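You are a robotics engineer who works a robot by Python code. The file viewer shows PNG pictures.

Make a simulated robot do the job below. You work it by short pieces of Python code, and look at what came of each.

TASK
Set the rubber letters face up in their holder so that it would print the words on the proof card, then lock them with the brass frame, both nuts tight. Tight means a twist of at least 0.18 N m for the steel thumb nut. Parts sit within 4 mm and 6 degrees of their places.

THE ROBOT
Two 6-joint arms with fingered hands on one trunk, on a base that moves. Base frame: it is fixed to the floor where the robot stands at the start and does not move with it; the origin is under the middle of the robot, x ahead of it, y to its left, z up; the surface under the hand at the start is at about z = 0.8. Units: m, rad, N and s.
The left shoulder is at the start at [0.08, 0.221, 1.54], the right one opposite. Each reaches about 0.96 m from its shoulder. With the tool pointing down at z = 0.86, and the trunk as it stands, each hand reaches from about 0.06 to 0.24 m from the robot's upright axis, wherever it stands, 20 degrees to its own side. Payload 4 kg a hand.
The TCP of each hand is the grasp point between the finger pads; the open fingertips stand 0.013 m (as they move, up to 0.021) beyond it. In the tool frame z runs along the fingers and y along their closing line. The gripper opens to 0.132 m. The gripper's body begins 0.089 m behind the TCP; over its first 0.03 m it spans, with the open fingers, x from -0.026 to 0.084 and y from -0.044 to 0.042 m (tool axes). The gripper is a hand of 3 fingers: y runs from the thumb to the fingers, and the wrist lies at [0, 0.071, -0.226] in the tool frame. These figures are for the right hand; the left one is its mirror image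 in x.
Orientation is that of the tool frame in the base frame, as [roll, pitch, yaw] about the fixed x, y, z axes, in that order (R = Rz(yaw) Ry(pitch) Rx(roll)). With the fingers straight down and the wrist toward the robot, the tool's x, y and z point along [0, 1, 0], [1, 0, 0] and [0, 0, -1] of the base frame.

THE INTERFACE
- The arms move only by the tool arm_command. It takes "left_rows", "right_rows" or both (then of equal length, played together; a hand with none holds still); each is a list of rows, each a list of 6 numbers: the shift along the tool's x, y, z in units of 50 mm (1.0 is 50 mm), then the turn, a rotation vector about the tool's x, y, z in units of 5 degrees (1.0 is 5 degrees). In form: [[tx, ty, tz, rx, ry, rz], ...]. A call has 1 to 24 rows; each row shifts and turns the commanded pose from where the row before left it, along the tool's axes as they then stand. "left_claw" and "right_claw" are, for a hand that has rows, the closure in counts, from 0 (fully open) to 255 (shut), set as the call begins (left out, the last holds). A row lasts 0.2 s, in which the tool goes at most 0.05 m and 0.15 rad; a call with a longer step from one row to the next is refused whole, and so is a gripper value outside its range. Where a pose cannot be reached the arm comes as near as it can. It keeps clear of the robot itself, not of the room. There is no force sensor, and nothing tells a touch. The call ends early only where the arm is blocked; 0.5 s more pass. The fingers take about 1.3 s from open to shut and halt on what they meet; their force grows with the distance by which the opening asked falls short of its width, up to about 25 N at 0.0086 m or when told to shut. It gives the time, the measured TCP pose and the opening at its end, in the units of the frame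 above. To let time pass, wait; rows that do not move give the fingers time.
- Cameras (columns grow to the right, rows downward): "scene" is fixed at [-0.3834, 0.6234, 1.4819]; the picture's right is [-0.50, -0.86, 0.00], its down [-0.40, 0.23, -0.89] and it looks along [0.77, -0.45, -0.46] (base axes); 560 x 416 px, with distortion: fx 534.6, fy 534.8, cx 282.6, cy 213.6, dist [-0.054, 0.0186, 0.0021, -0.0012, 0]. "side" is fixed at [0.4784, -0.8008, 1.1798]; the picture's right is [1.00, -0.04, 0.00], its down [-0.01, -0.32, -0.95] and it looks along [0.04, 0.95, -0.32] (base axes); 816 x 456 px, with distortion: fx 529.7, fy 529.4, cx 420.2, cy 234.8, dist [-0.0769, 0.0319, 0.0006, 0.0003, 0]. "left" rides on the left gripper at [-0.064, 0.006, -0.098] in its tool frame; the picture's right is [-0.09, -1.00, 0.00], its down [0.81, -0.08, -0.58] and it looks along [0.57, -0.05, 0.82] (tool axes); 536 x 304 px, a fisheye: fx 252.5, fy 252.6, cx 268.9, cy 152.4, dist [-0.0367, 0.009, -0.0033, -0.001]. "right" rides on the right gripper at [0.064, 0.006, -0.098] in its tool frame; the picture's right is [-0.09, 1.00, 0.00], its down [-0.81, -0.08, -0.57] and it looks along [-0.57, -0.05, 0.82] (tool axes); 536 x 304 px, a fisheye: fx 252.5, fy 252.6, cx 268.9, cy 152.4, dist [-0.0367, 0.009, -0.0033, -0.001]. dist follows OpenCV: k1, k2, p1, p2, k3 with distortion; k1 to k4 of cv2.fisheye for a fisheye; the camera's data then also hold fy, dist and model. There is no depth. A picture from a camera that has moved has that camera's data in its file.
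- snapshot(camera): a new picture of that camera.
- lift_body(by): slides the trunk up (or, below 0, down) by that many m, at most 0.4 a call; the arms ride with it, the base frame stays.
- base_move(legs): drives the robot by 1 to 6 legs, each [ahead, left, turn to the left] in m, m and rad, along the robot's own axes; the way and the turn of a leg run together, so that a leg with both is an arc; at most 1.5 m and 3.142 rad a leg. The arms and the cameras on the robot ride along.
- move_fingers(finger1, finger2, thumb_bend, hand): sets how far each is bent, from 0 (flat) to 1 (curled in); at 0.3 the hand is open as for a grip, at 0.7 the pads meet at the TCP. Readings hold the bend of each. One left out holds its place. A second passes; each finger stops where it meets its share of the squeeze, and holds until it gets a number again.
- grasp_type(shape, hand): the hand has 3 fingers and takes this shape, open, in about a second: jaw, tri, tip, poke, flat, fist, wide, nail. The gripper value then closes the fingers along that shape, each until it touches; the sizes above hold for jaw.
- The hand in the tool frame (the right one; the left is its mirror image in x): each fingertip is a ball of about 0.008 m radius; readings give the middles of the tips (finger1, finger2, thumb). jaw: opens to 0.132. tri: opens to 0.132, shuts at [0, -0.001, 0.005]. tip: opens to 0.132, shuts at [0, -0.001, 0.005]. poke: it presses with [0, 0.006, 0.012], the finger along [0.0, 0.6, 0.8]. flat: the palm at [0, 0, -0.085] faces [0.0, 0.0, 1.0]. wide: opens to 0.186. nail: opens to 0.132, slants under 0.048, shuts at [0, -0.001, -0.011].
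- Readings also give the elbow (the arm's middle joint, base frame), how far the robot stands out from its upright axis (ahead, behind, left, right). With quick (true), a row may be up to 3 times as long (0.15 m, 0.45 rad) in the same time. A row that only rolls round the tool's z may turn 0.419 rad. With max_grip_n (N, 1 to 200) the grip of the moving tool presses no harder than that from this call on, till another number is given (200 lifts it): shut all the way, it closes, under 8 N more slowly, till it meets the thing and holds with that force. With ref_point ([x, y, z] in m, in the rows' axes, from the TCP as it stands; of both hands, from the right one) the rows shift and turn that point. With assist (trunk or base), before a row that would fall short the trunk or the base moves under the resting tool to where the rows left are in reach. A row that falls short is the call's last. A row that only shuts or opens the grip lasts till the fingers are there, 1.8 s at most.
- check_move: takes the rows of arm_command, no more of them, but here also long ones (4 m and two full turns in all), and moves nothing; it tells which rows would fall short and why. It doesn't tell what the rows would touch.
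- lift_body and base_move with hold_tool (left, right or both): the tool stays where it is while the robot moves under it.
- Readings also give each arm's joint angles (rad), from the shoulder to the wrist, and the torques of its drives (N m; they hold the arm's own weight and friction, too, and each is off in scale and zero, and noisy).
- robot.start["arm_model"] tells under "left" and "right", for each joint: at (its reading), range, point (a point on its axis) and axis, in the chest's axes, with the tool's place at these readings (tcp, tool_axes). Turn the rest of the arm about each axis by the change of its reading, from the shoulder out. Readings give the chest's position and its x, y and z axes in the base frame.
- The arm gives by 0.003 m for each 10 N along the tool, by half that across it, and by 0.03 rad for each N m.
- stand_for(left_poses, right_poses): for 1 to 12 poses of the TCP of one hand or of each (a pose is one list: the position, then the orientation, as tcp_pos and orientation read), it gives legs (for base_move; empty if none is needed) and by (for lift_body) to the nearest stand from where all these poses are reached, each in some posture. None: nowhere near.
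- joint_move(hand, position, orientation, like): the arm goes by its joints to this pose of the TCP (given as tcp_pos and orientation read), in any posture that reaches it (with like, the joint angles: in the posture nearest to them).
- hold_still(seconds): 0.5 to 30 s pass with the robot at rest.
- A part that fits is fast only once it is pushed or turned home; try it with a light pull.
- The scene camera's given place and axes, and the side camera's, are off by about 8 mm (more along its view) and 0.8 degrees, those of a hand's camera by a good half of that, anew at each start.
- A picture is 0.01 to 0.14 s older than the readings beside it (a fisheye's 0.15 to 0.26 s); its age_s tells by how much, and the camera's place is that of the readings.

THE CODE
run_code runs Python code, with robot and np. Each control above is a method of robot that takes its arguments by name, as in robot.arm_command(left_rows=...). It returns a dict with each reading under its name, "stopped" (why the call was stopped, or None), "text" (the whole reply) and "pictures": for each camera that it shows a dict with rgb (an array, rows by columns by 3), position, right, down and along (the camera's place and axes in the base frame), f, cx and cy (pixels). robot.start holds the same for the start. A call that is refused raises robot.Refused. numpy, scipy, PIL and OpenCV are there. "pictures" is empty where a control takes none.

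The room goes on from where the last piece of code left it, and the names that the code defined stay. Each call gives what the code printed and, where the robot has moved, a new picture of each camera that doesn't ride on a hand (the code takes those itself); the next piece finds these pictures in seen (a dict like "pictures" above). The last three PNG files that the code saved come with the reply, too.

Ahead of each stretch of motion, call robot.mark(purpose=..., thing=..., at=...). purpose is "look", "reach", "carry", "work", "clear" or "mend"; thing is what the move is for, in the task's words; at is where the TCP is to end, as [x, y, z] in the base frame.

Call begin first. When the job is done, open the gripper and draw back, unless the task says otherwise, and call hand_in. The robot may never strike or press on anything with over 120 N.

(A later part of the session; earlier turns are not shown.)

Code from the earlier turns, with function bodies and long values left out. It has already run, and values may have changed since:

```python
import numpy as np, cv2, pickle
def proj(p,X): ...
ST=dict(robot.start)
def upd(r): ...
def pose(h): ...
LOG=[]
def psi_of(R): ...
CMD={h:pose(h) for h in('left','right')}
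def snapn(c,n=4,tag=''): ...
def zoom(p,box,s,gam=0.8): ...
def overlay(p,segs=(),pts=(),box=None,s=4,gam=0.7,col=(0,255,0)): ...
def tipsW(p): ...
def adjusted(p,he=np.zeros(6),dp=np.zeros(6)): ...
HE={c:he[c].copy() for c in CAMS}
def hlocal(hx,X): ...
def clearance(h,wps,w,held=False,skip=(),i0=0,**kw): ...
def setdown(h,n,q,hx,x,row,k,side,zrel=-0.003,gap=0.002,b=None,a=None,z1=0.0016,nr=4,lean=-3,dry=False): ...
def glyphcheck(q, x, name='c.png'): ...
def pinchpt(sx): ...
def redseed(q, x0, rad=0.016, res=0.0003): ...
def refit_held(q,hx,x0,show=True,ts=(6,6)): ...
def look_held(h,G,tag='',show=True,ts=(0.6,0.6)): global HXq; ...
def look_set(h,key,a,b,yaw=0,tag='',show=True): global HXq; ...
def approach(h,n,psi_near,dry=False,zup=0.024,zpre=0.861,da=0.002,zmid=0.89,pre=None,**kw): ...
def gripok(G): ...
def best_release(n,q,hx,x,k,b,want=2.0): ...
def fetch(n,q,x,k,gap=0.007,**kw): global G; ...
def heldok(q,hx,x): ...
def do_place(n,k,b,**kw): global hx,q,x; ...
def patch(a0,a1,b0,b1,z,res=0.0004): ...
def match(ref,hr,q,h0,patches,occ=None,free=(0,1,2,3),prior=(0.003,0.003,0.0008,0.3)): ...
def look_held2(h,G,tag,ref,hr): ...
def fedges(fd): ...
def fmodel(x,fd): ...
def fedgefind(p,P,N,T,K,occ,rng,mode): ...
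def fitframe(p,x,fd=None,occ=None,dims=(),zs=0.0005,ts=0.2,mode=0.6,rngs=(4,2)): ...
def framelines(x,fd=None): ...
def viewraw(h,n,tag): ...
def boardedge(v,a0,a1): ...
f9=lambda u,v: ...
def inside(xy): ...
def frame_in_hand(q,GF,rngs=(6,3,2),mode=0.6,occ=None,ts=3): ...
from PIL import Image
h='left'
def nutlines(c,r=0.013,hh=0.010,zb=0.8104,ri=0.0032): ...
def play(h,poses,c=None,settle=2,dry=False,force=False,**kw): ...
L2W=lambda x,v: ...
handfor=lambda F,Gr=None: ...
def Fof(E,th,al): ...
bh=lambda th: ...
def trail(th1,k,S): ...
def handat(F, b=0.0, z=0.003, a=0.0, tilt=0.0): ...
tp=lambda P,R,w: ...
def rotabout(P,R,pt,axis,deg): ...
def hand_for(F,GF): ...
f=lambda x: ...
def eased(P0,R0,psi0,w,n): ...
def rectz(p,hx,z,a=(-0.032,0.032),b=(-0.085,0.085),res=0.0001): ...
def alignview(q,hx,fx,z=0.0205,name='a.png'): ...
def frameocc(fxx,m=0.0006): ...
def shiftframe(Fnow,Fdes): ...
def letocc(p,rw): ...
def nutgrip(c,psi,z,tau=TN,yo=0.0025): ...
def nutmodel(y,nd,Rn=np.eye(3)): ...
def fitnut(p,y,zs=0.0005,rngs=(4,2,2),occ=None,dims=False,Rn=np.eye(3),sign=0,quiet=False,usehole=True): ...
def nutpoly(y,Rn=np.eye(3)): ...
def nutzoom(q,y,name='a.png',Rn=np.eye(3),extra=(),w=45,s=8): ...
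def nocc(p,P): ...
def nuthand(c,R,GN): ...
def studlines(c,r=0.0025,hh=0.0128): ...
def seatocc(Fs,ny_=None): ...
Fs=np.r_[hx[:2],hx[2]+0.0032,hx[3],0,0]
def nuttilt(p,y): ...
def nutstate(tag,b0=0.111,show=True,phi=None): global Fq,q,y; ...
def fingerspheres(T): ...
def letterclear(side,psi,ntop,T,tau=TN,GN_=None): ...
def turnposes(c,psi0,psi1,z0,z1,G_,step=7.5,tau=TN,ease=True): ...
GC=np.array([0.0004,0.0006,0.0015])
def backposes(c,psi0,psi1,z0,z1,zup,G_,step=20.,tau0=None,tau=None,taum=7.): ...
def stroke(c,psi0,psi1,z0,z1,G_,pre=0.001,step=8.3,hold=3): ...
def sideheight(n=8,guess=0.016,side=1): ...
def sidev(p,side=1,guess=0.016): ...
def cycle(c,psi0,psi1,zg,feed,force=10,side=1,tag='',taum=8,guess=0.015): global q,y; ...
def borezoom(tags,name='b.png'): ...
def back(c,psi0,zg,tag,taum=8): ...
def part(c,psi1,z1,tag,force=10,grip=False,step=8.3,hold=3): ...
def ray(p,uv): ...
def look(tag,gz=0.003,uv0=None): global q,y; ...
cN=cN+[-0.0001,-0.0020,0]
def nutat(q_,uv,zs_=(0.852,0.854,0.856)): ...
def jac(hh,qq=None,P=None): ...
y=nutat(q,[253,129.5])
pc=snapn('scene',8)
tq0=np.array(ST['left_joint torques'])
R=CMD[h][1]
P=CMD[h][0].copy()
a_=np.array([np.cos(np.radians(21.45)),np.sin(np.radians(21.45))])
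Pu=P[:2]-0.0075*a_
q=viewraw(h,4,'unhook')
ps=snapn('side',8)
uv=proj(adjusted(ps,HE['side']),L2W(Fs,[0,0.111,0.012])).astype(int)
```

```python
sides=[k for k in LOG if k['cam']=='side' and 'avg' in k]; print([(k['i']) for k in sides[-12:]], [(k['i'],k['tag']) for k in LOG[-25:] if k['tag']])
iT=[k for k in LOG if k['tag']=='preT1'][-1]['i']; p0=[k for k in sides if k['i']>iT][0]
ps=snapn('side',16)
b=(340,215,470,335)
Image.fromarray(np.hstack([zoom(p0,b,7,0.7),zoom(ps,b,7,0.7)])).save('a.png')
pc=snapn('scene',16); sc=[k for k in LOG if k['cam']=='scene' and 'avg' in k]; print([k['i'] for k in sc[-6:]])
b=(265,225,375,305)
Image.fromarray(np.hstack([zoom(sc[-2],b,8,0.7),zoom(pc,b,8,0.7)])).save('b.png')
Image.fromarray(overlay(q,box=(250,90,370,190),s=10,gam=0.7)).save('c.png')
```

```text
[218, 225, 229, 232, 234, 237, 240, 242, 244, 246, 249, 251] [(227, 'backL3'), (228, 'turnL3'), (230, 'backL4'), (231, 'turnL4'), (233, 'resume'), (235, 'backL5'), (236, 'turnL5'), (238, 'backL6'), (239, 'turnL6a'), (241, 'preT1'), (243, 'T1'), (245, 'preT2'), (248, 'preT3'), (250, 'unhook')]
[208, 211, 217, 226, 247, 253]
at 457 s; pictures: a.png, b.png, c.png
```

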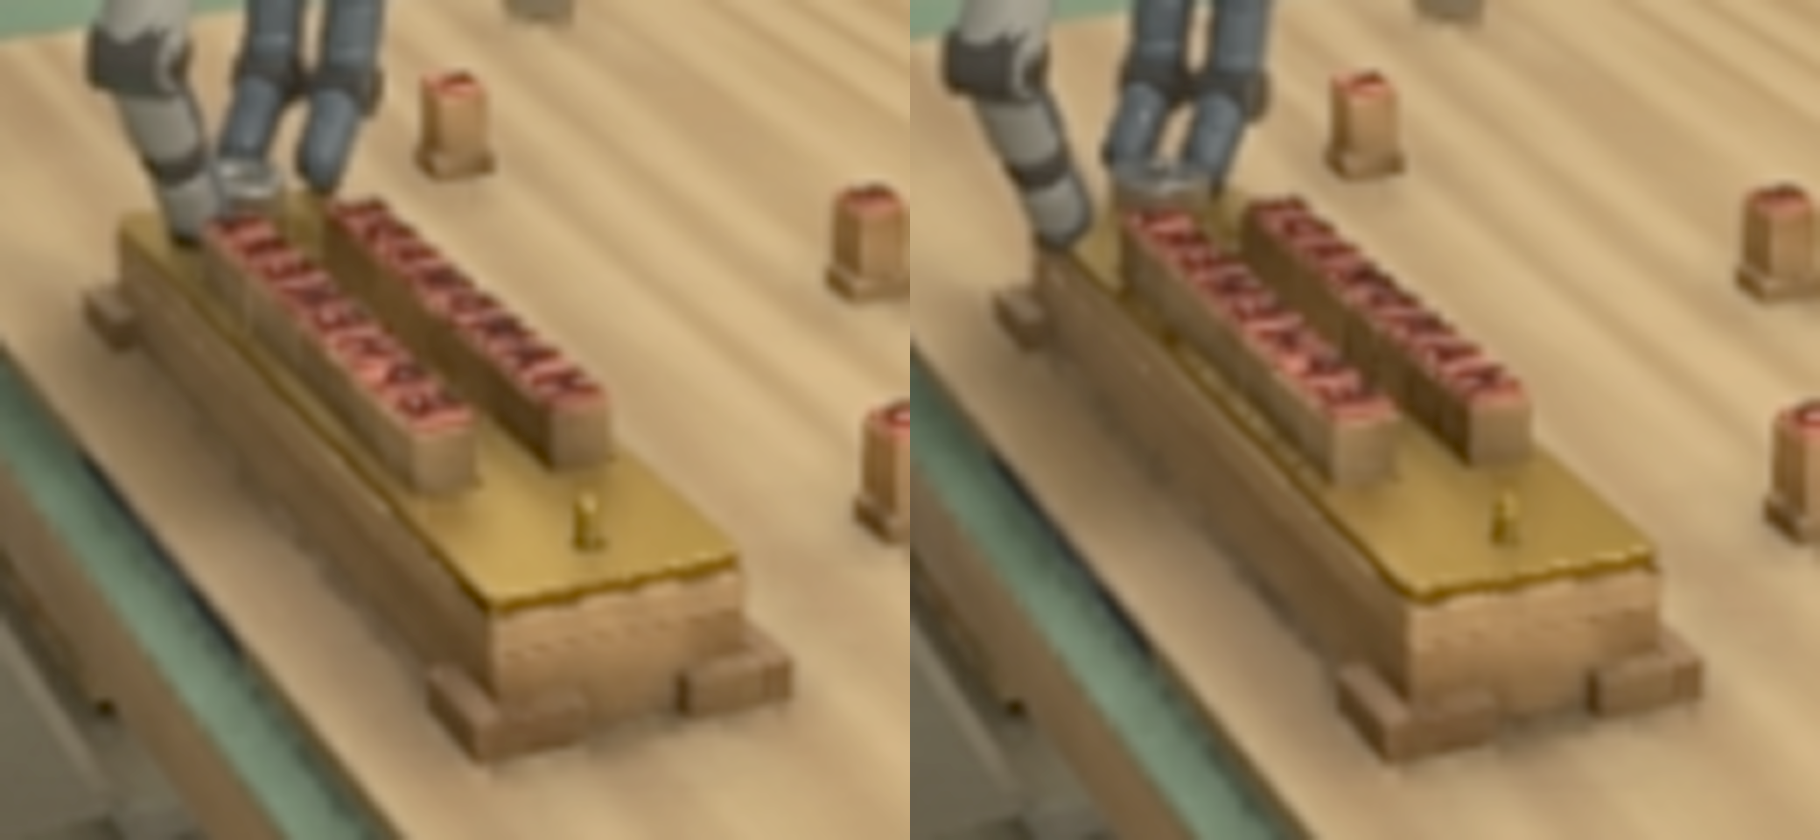

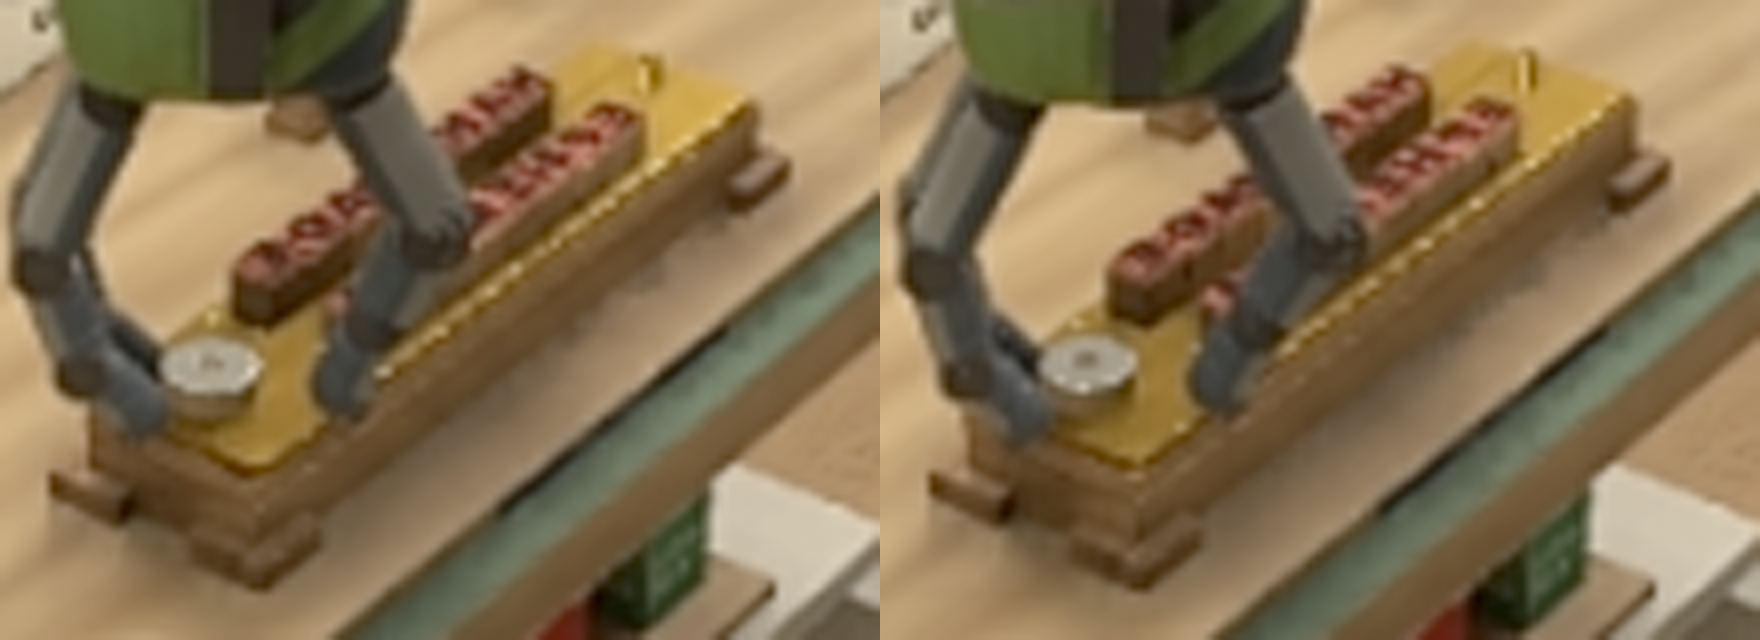

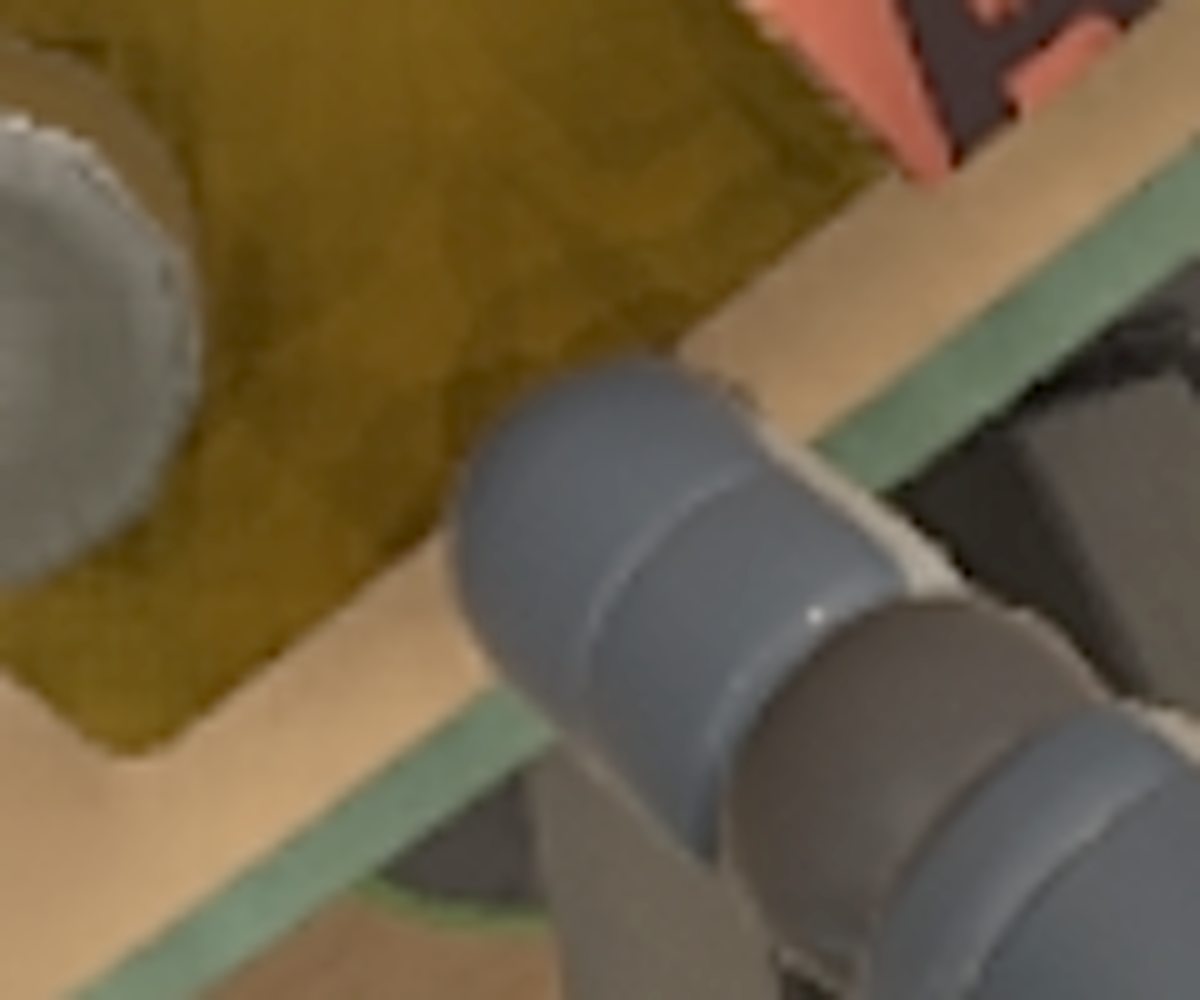

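```python
print(ST['left_bend'])
P=CMD[h][0].copy(); Pu=P[:2]-0.004*a_
robot.mark(purpose='mend',thing='steel thumb nut',at=[float(Pu[0]),float(Pu[1]),0.8535])
play(h,[(np.r_[P[:2]-0.001*a_,0.8530],R),(np.r_[P[:2]-0.003*a_,0.8533],R),(np.r_[Pu,0.8535],R)],c=160,settle=1)
print(ST['left_joint torques'],ST['left_fingertips'],ST['left_bend'])
q=viewraw(h,4,'unhook2'); Image.fromarray(overlay(q,box=(150,20,390,230),s=5)).save('c.png')
ps=snapn('side',16); b=(340,215,470,335)
Image.fromarray(np.hstack([zoom(p0,b,7,0.7),zoom(ps,b,7,0.7)])).save('a.png')
```

```text
[0.58, 0.58, 0.59]
left t 458.2 at [0.4192 0.1164 0.8576] err mm [1.1 1.2 4.1] deg [ 0.08  0.22 -0.45] w 0.049 cz 1.5764
[1.4, 7.86, -0.42, 7.05, 0.37, -0.24, -0.32] [[-0.0118, 0.0345, 0.0049], [0.012, 0.0318, 0.0052], [-0.0005, -0.0326, 0.0037]] [0.54, 0.55, 0.56]
at 458 s; pictures: scene, side, c.png, a.png
```

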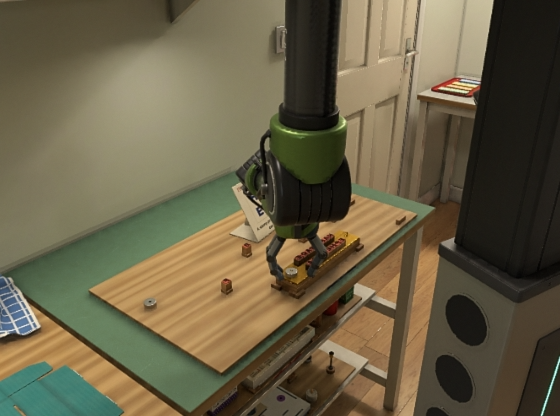

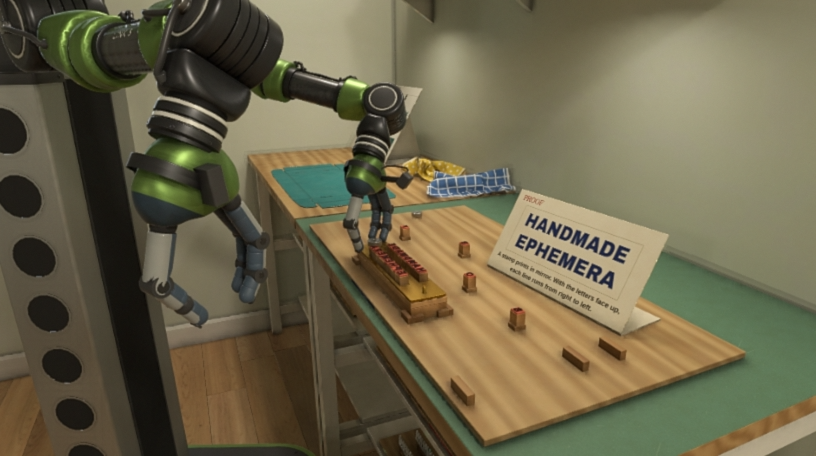

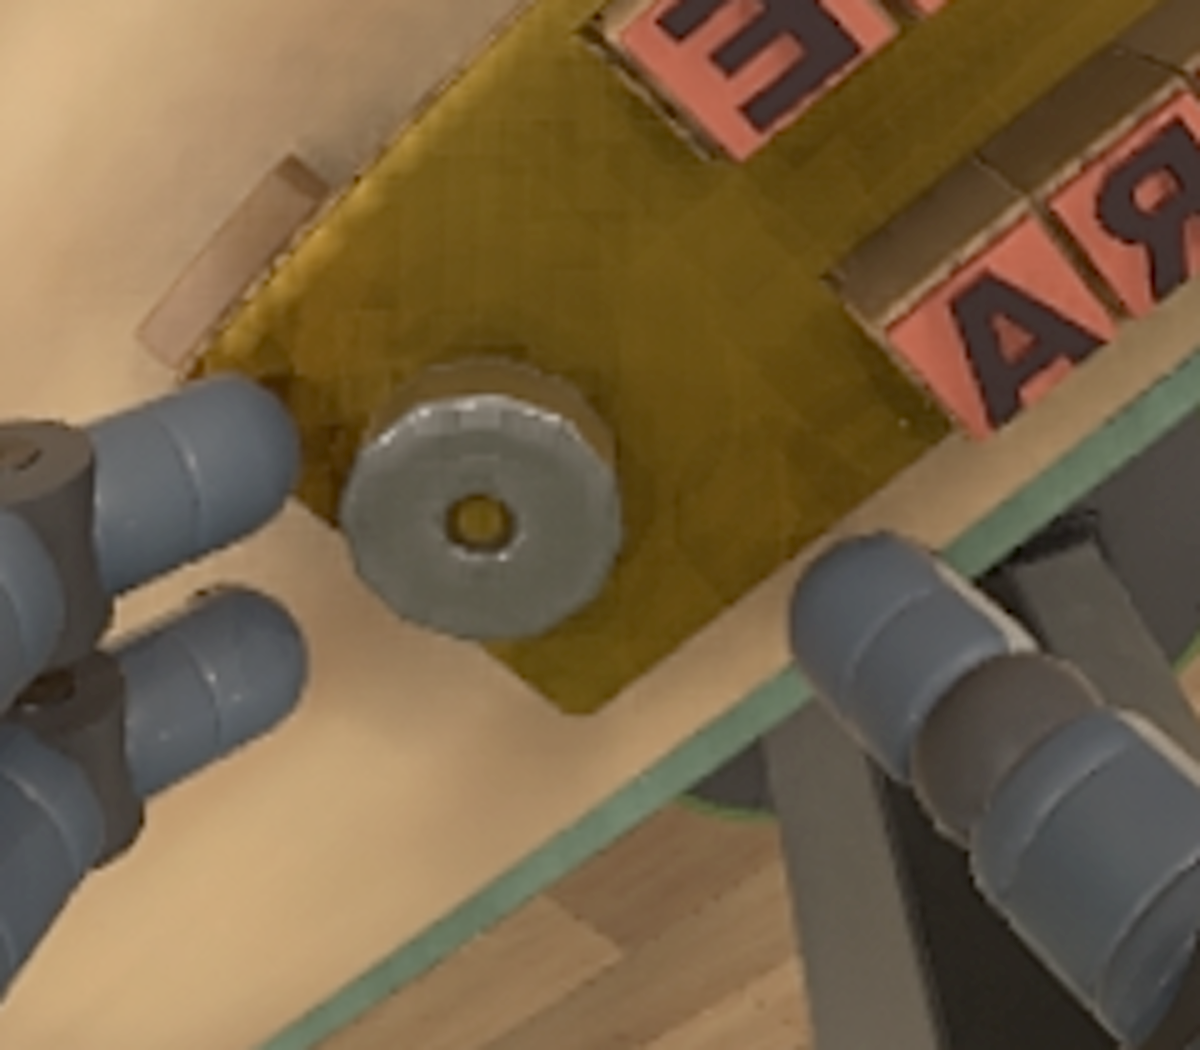

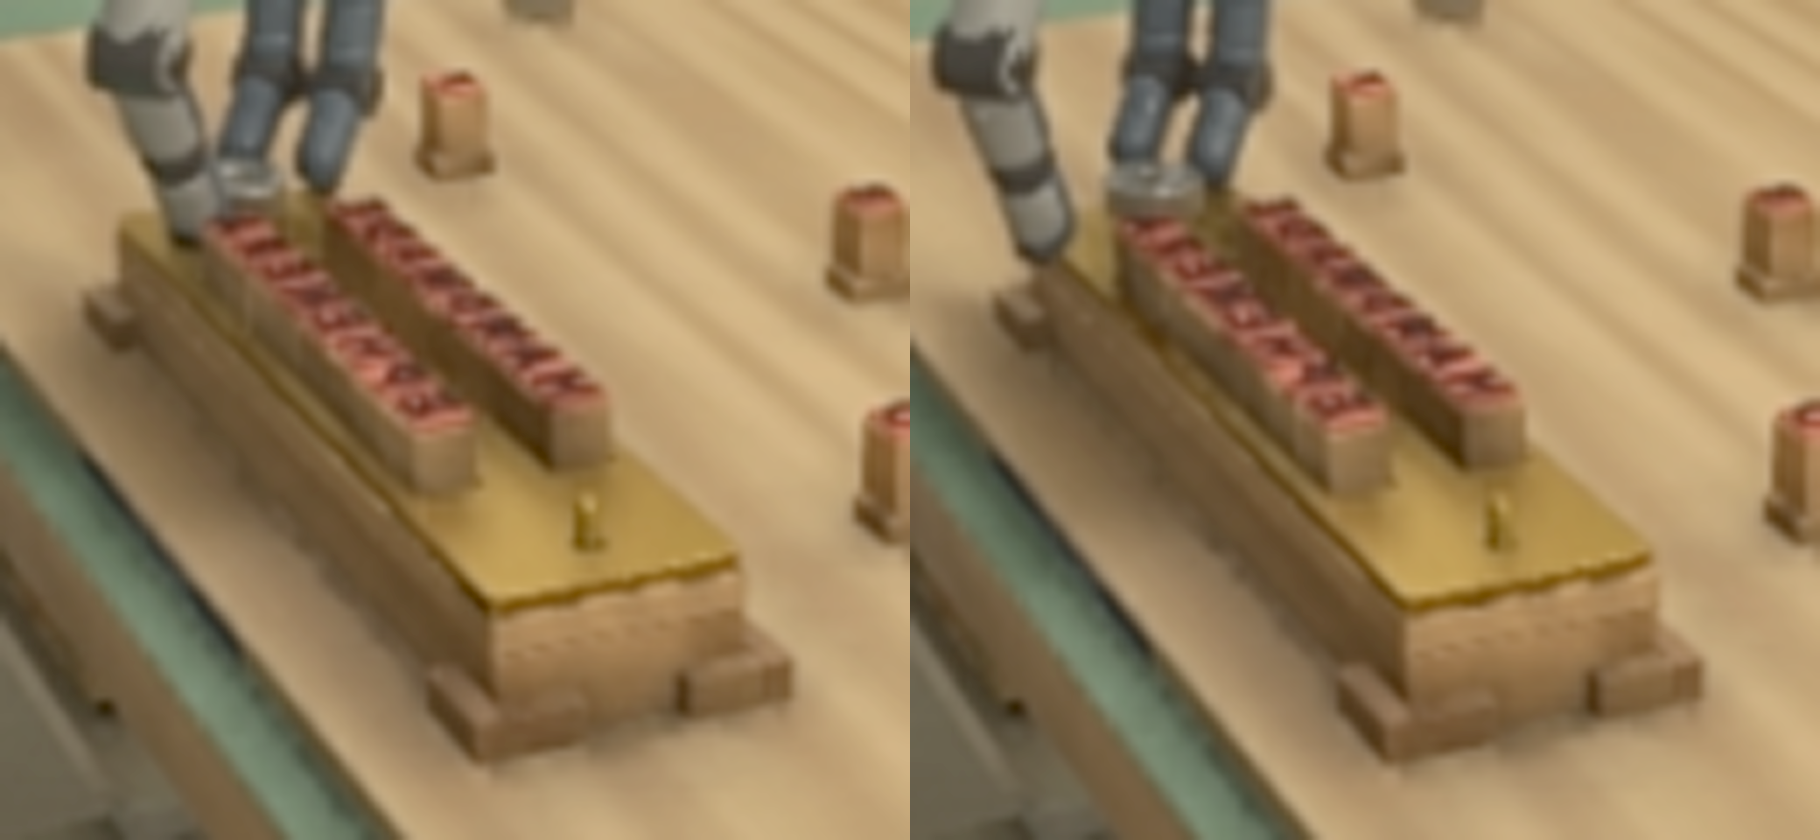

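```python
y=nutat(q,[246.3,124.3])
for zs_ in(0.01,):
    F_,_=fitframe(q,Fs,occ=seatocc(Fs,y),zs=zs_,ts=0.05,rngs=(8,5,3,2)); print((hlocal(F_,q['tcp'])*1000).round(1),(hlocal(F_,y[:3])*1000).round(1))
Image.fromarray(overlay(q,framelines(F_)+nutpoly(y),box=(120,0,420,230),s=4)).save('c.png')
print([ (hlocal(F_,t)*1000).round(1) for t in tipsW(q)])
```

```text
nut [0.4303 0.1191 0.8558] phi 29.4 R 12.70 r 3.21 n 77 rms 0.31
   [-8.45  7.67  1.72] phi-psi 27.9 [245.95 124.24]
nut [0.4304 0.1191 0.8561] phi 28.7 R 12.70 r 3.21 n 76 rms 0.31
   [-8.54  7.74  1.45] phi-psi 27.1 [245.77 124.34]
nut [0.4306 0.119  0.8567] phi 29.0 R 12.70 r 3.20 n 75 rms 0.27
   [-8.83  7.73  0.84] phi-psi 27.5 [245.73 124.42]
frame [ 0.4698  0.0168  0.8418 21.6018  0.     -0.    ] {} {np.str_('in'): 0, np.str_('wo'): 0, np.str_('out'): 12, np.str_('end'): 0, np.str_('oend'): 0} rms 0.07
[-10.4 111.3  15.8] [  1.2 109.5  14.9]
[array([ 23.6, 124.4,  10.8]), array([  6.3, 140.9,  10.6]), array([-35.1,  90. ,  12.1])]
at 458 s; pictures: c.png
```

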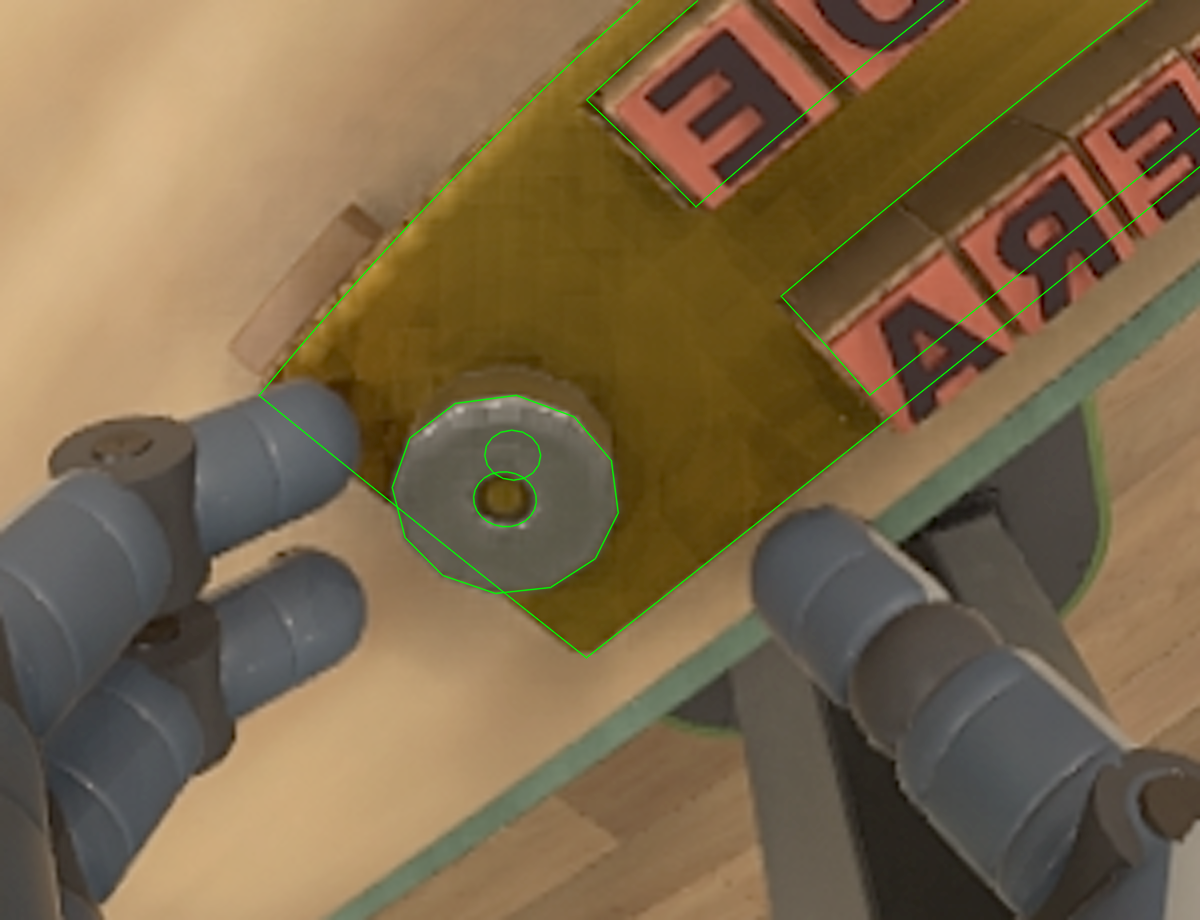

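```python
cN=cN+[-0.0004,-0.0014,0]
P=CMD[h][0].copy(); Pc=np.r_[cN[:2],0]-R@GC
robot.mark(purpose='reach',thing='steel thumb nut',at=[float(Pc[0]),float(Pc[1]),0.8537])
play(h,[(np.r_[P[:2],0.8585],R),(np.r_[0.6*P[:2]+0.4*Pc[:2],0.8600],R),(np.r_[Pc[:2],0.8590],R)],settle=0)
play(h,[(np.r_[Pc[:2],0.8570],R),(np.r_[Pc[:2],0.8548],R),(np.r_[Pc[:2],0.8537],R)],c=194,settle=1)
look('preT4',0.002); tq0=np.array(ST['left_joint torques']); print(tq0)
F_,_=fitframe(q,F_,occ=seatocc(F_,y),zs=0.01,ts=0.05,rngs=(8,5,3,2)); print((hlocal(F_,q['tcp'])*1000).round(1),(hlocal(F_,y[:3])*1000).round(1))
```

```text
left t 459.2 at [0.4313 0.1183 0.8629] err mm [2.9 0.3 3.9] deg [ 0.03  0.37 -0.45] w 0.0484 cz 1.5768
left t 460.3 at [0.4317 0.1193 0.8589] err mm [3.3 1.3 5.2] deg [ 0.03  0.37 -0.45] w 0.0316 cz 1.5768
preT4 g [-2.02  2.22 -0.62] uv [256.9  140.02] phi 28.3 phi-psi 26.8 tq [0.32, -0.38, -0.54] [[-0.0119, 0.0239, 0.0054], [0.0113, 0.0247, 0.0043], [0.0002, -0.0245, 0.0037]]
[ 1.95  8.41 -0.17  7.73  0.32 -0.38 -0.54]
frame [ 0.4736  0.019   0.8471 21.0793 -0.      0.    ] {} {np.str_('in'): 18, np.str_('wo'): 0, np.str_('out'): 14, np.str_('end'): 4, np.str_('oend'): 0} rms 0.05
[ -3.1 108.7  11.8] [ -0.  108.6  12.4]
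at 460 s; pictures: scene, side, a.png
```

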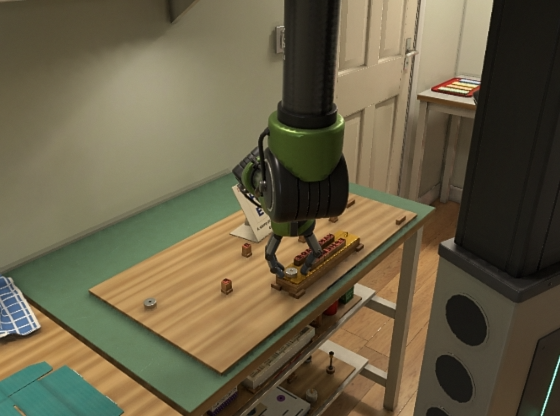

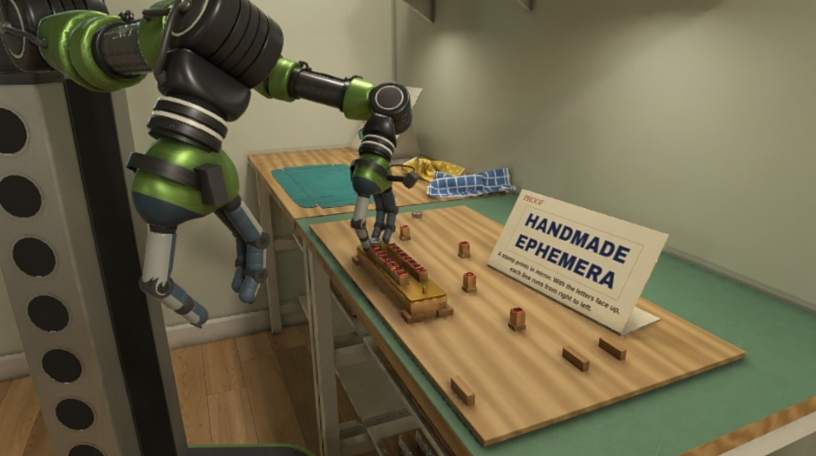

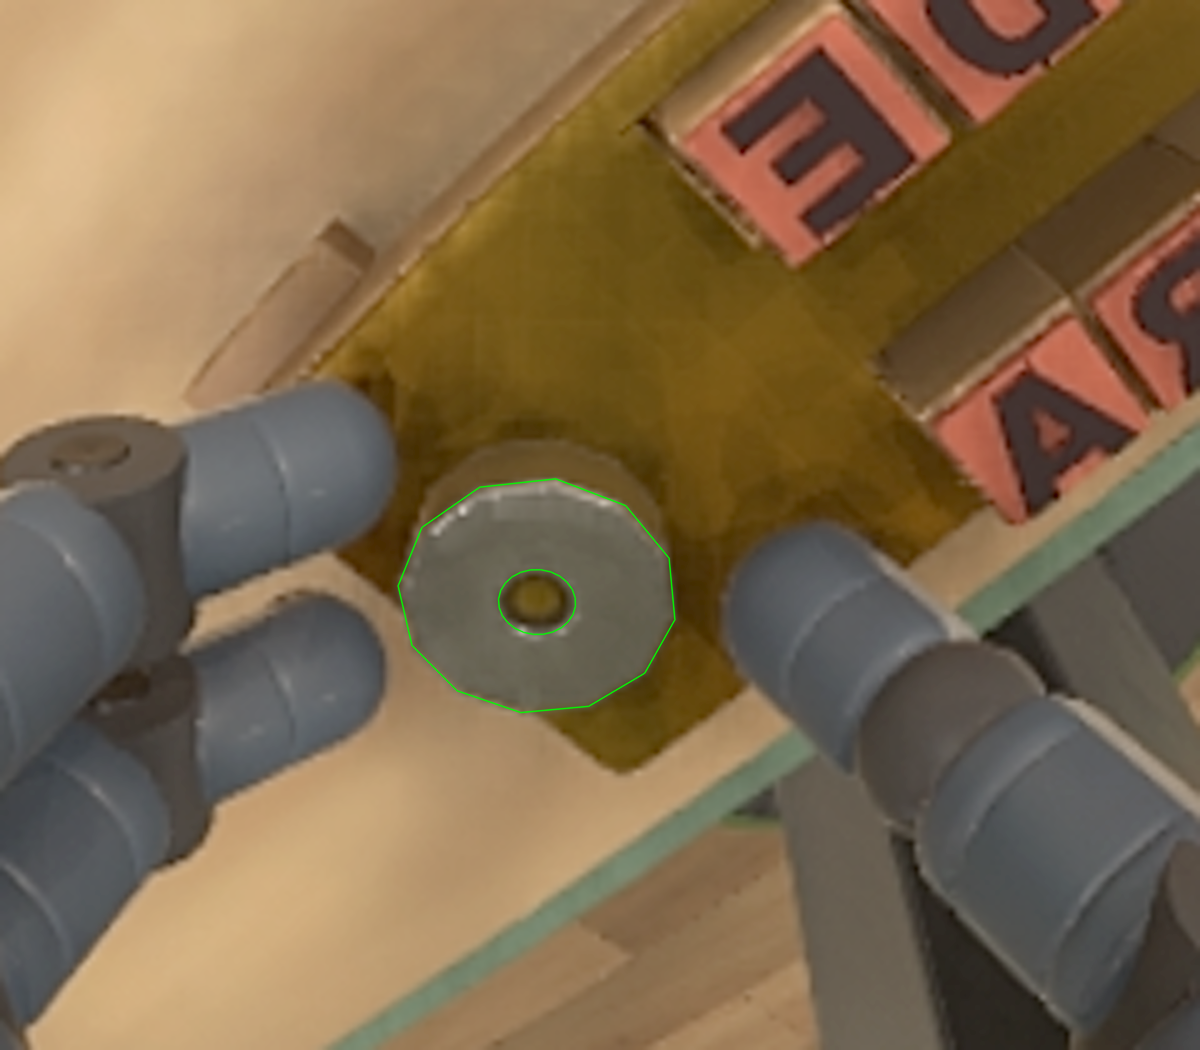

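```python
cN=cN+[0.0006,0.0011,0]
P=np.r_[cN[:2],0]-R@GC; P[2]=0.8537; J0=jac('left')
poses=[(P,R)]*4+turnposes(cN,62,44,0.8537,0.8536,GC,step=4.5,tau=0,ease=False)
robot.mark(purpose='work',thing='steel thumb nut',at=[float(v) for v in poses[-1][0]])
play(h,poses,c=255,settle=0,max_grip_n=25)
look('T2',0.002); tq1=np.array(ST['left_joint torques']); print(tq1)
ps=snapn('side',8); uv=proj(adjusted(ps,HE['side']),L2W(Fs,[0,0.111,0.012])).astype(int); Image.fromarray(zoom(ps,(uv[0]-35,uv[1]-30,uv[0]+35,uv[1]+30),12,0.8)).save('c.png')
```

```text
left t 462.4 at [0.4298 0.119  0.8574] err mm [ 1.  -0.2  3.8] deg [ 0.39  0.25 -0.33] w 0.0175 cz 1.5766
T2 g [-0.7   1.61  3.55] uv [258.34 137.75] phi 1.3 phi-psi 17.6 tq [-0.09, 0.1, -0.71] [[-0.0125, 0.016, 0.0053], [0.0114, 0.0131, 0.0043], [0.0, -0.0157, 0.003]]
[ 2.16 12.28  0.52  8.49 -0.09  0.1  -0.71]
at 462 s; pictures: scene, side, a.png, c.png
```

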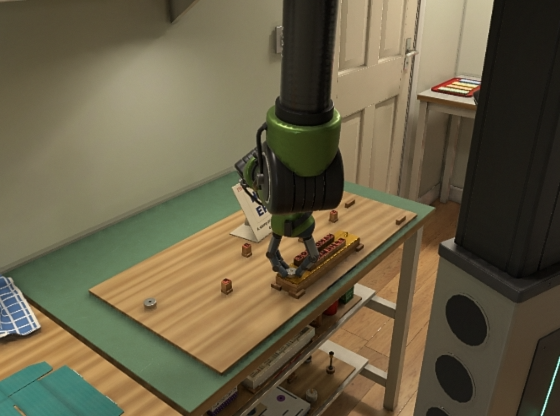

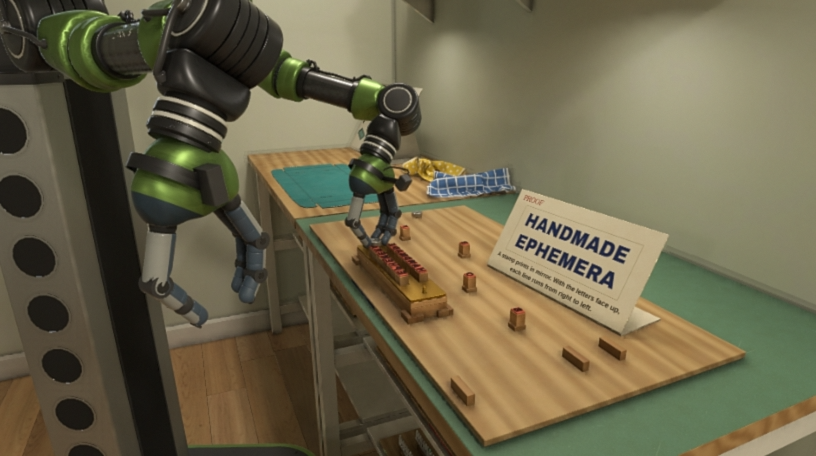

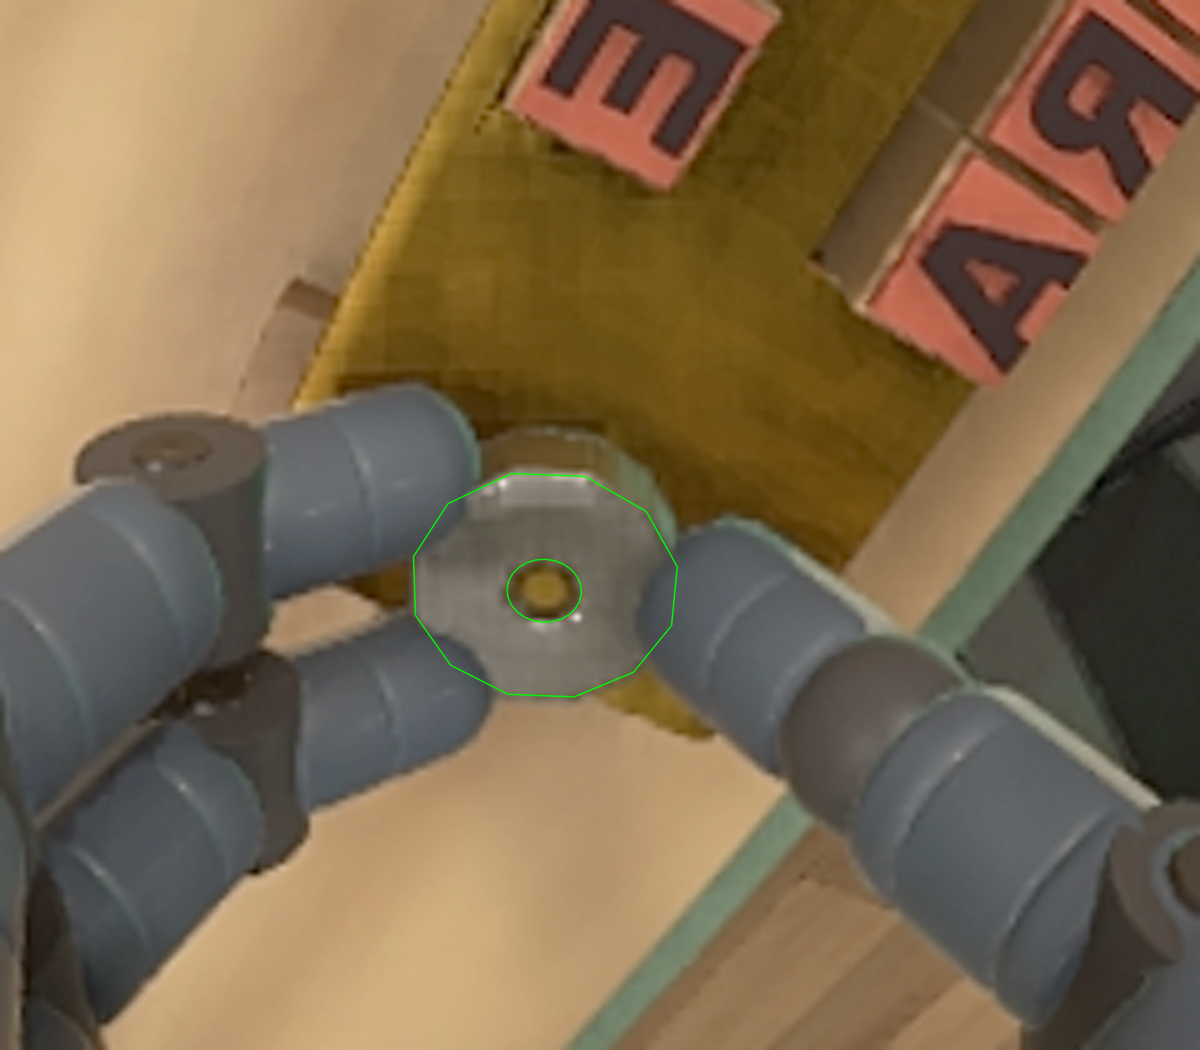

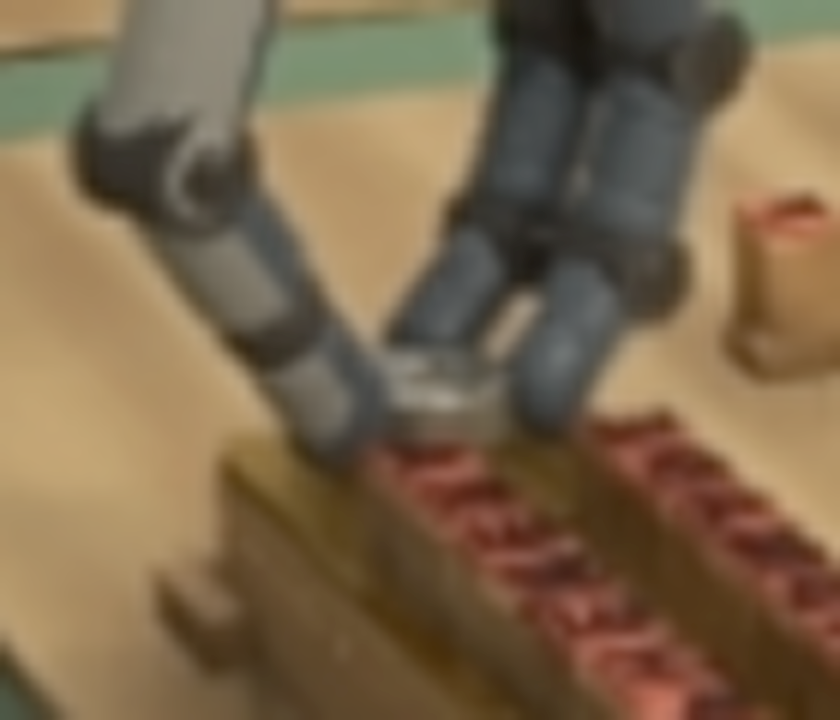

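```python
r=robot.snapshot(camera='left'); print([k for k in r.keys()]); print(r['text'][:600])
T_=[]
for i in range(6):
    r=robot.snapshot(camera='left')
    if 'left_joint torques' in r: T_.append(r['left_joint torques'])
print(np.array(T_))
```

```text
['stopped', 'text', 'taken', 'pictures']
taken
[]
at 462 s; pictures: none, as the robot has not moved
```

```python
def tqs(n=8):
    T_=[]
    for i in range(n):
        upd(robot.hold_still(seconds=0.5)); T_.append(ST[h+'_joint torques'])
    return np.array(T_)
Ta=tqs(6); print(Ta, Ta.mean(0), Ta.std(0), ST['left_fingertips'], ST['time_s'])
```

```text
[[ 2.65 12.29  0.55  8.71  0.02 -0.01 -0.61]
 [ 1.92 13.01  0.28  9.44  0.05 -0.1  -0.61]
 [ 1.51 11.99 -0.1   8.68 -0.06 -0.06 -0.49]
 [ 2.04 11.93  0.5   9.18  0.03  0.01 -0.57]
 [ 1.8  12.09  0.93  8.59  0.   -0.03 -0.67]
 [ 2.16 12.8   0.87  8.65  0.04 -0.04 -0.55]] [ 2.01333333 12.35166667  0.505       8.875       0.01333333 -0.03833333 -0.58333333] [0.35003174 0.41135616 0.34941618 0.31868218 0.03636237 0.03531603 0.05617433] [[-0.0125, 0.016, 0.0053], [0.0114, 0.0131, 0.0043], [0.0, -0.0157, 0.003]] 465.4
at 465 s; pictures: scene, side
```

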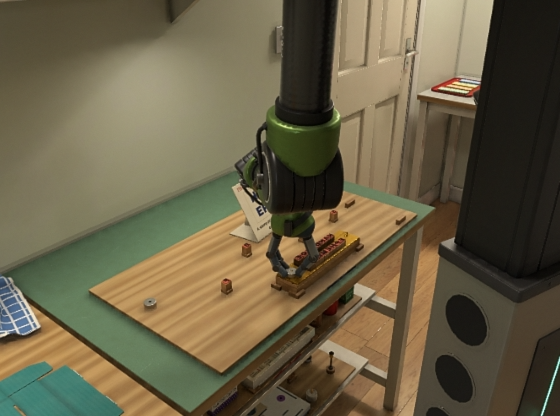

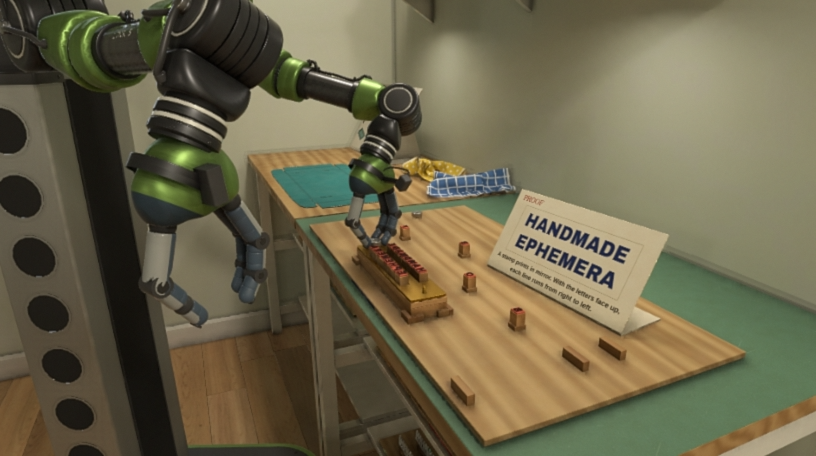

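```python
poses=turnposes(cN,44,8,0.8536,0.8535,GC,step=7.2,tau=0,ease=False)
robot.mark(purpose='work',thing='steel thumb nut',at=[float(v) for v in poses[-1][0]])
play(h,poses,settle=0,max_grip_n=25)
tq2=np.array(ST['left_joint torques']); J2=jac('left'); print(tq2,ST['left_fingertips'])
q=viewraw(h,4,'T3'); Image.fromarray(overlay(q,box=(200,70,320,190),s=8)).save('a.png')
ps=snapn('side',8); uv=proj(adjusted(ps,HE['side']),L2W(Fs,[0,0.111,0.012])).astype(int); Image.fromarray(zoom(ps,(uv[0]-35,uv[1]-30,uv[0]+35,uv[1]+30),12,0.8)).save('c.png')
```

```text
left t 467.0 at [0.4301 0.1218 0.858 ] err mm [1.7 2.4 4.5] deg [0.23 0.41 0.32] w 0.0164 cz 1.5775
[ 0.53 15.01 -0.23  8.36  0.41  0.16 -0.88] [[-0.0125, 0.016, 0.0053], [0.0116, 0.0119, 0.0041], [-0.0001, -0.0177, 0.0034]]
at 467 s; pictures: scene, side, a.png, c.png
```

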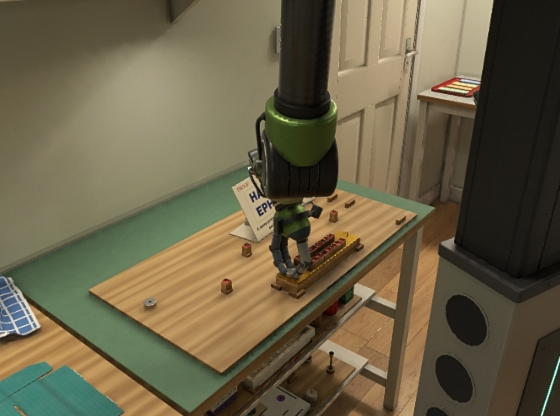

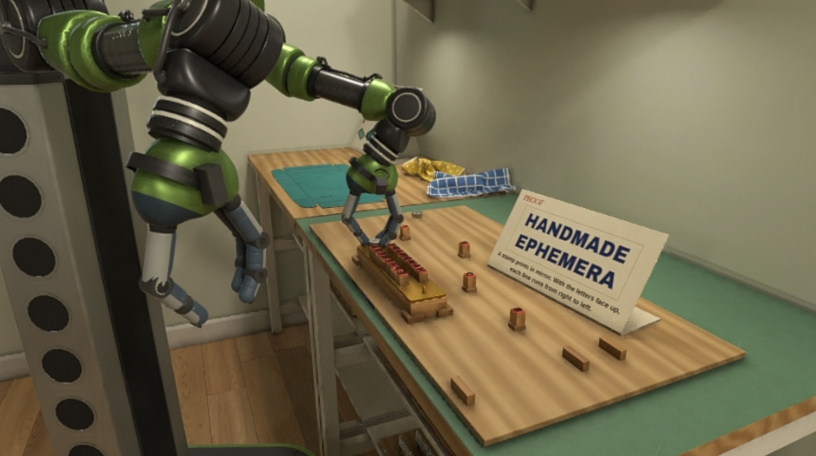

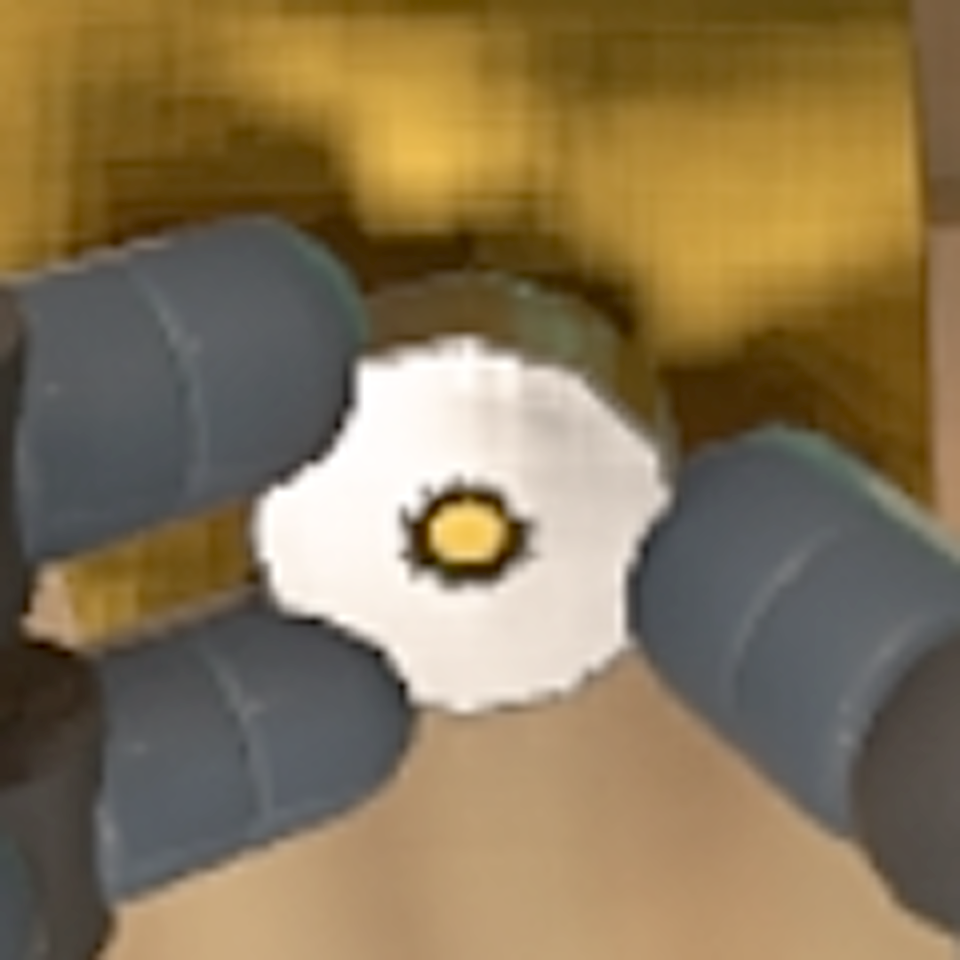

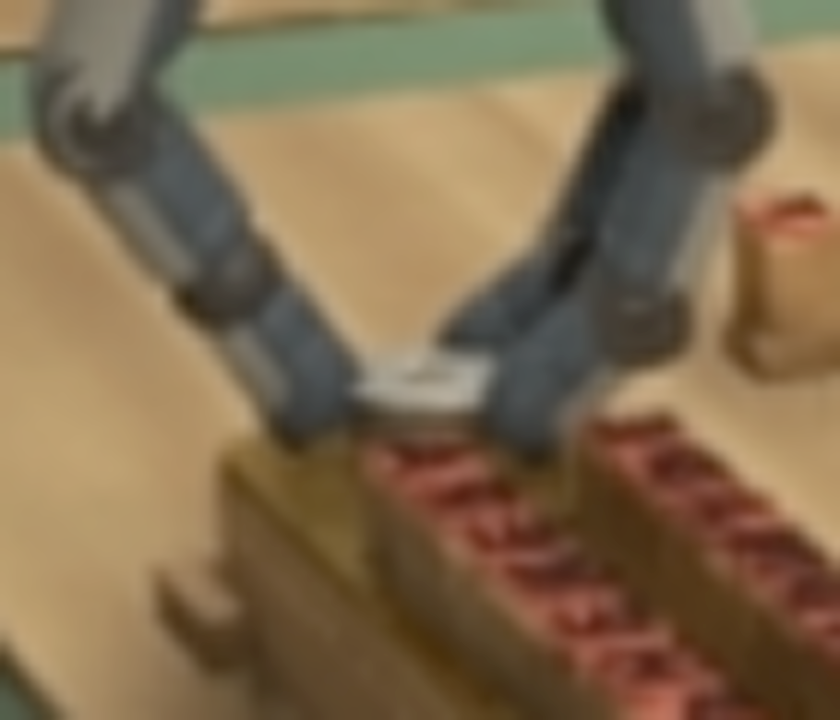

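```python
y=nutat(q,[258,136.5]); Image.fromarray(overlay(q,nutpoly(y),box=(200,70,320,190),s=8)).save('a.png')
Tb=tqs(5); print(Tb, Tb.mean(0), ST['left_fingertips'], ST['time_s'], psi_of(pose(h)[1]))
print(J2.round(3))
```

```text
nut [0.432  0.1222 0.8524] phi 13.1 R 12.70 r 3.53 n 56 rms 0.23
   [0.09 1.95 5.56] phi-psi 4.7 [257.65 136.88]
nut [0.4321 0.1215 0.8536] phi 14.8 R 12.70 r 3.54 n 55 rms 0.30
   [-0.64  2.01  4.36] phi-psi 6.5 [257.54 136.89]
nut [0.4323 0.1212 0.854 ] phi 12.5 R 12.70 r 3.63 n 56 rms 0.33
   [-0.88  2.08  3.96] phi-psi 4.2 [257.4 136.9]
[[ 0.61 15.02 -0.06  8.15  0.61  0.26 -1.03]
 [ 0.67 15.52  0.65  8.89  0.6   0.18 -1.1 ]
 [ 0.49 15.1   0.62  8.36  0.5   0.12 -0.93]
 [ 0.52 14.65  0.8   8.63  0.58  0.18 -0.95]
 [ 0.95 14.87 -0.09  8.61  0.46  0.05 -0.95]] [ 0.648 15.032  0.384  8.528  0.55   0.158 -0.992] [[-0.0125, 0.016, 0.0053], [0.0116, 0.0119, 0.0041], [-0.0001, -0.0177, 0.0034]] 469.6 8.321446320074246
[[ 0.159  0.665  0.     0.323 -0.08   0.206 -0.013]
 [ 0.294 -0.273  0.    -0.133 -0.22  -0.085  0.09 ]
 [ 0.001  0.333 -0.     0.259  0.034 -0.061  0.001]
 [-0.003 -0.379  0.    -0.379 -0.895 -0.275  0.639]
 [-0.002 -0.925  0.    -0.925  0.366 -0.903  0.087]
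 [ 1.    -0.003  0.    -0.003  0.255  0.332  0.764]]
at 470 s; pictures: scene, side, a.png
```

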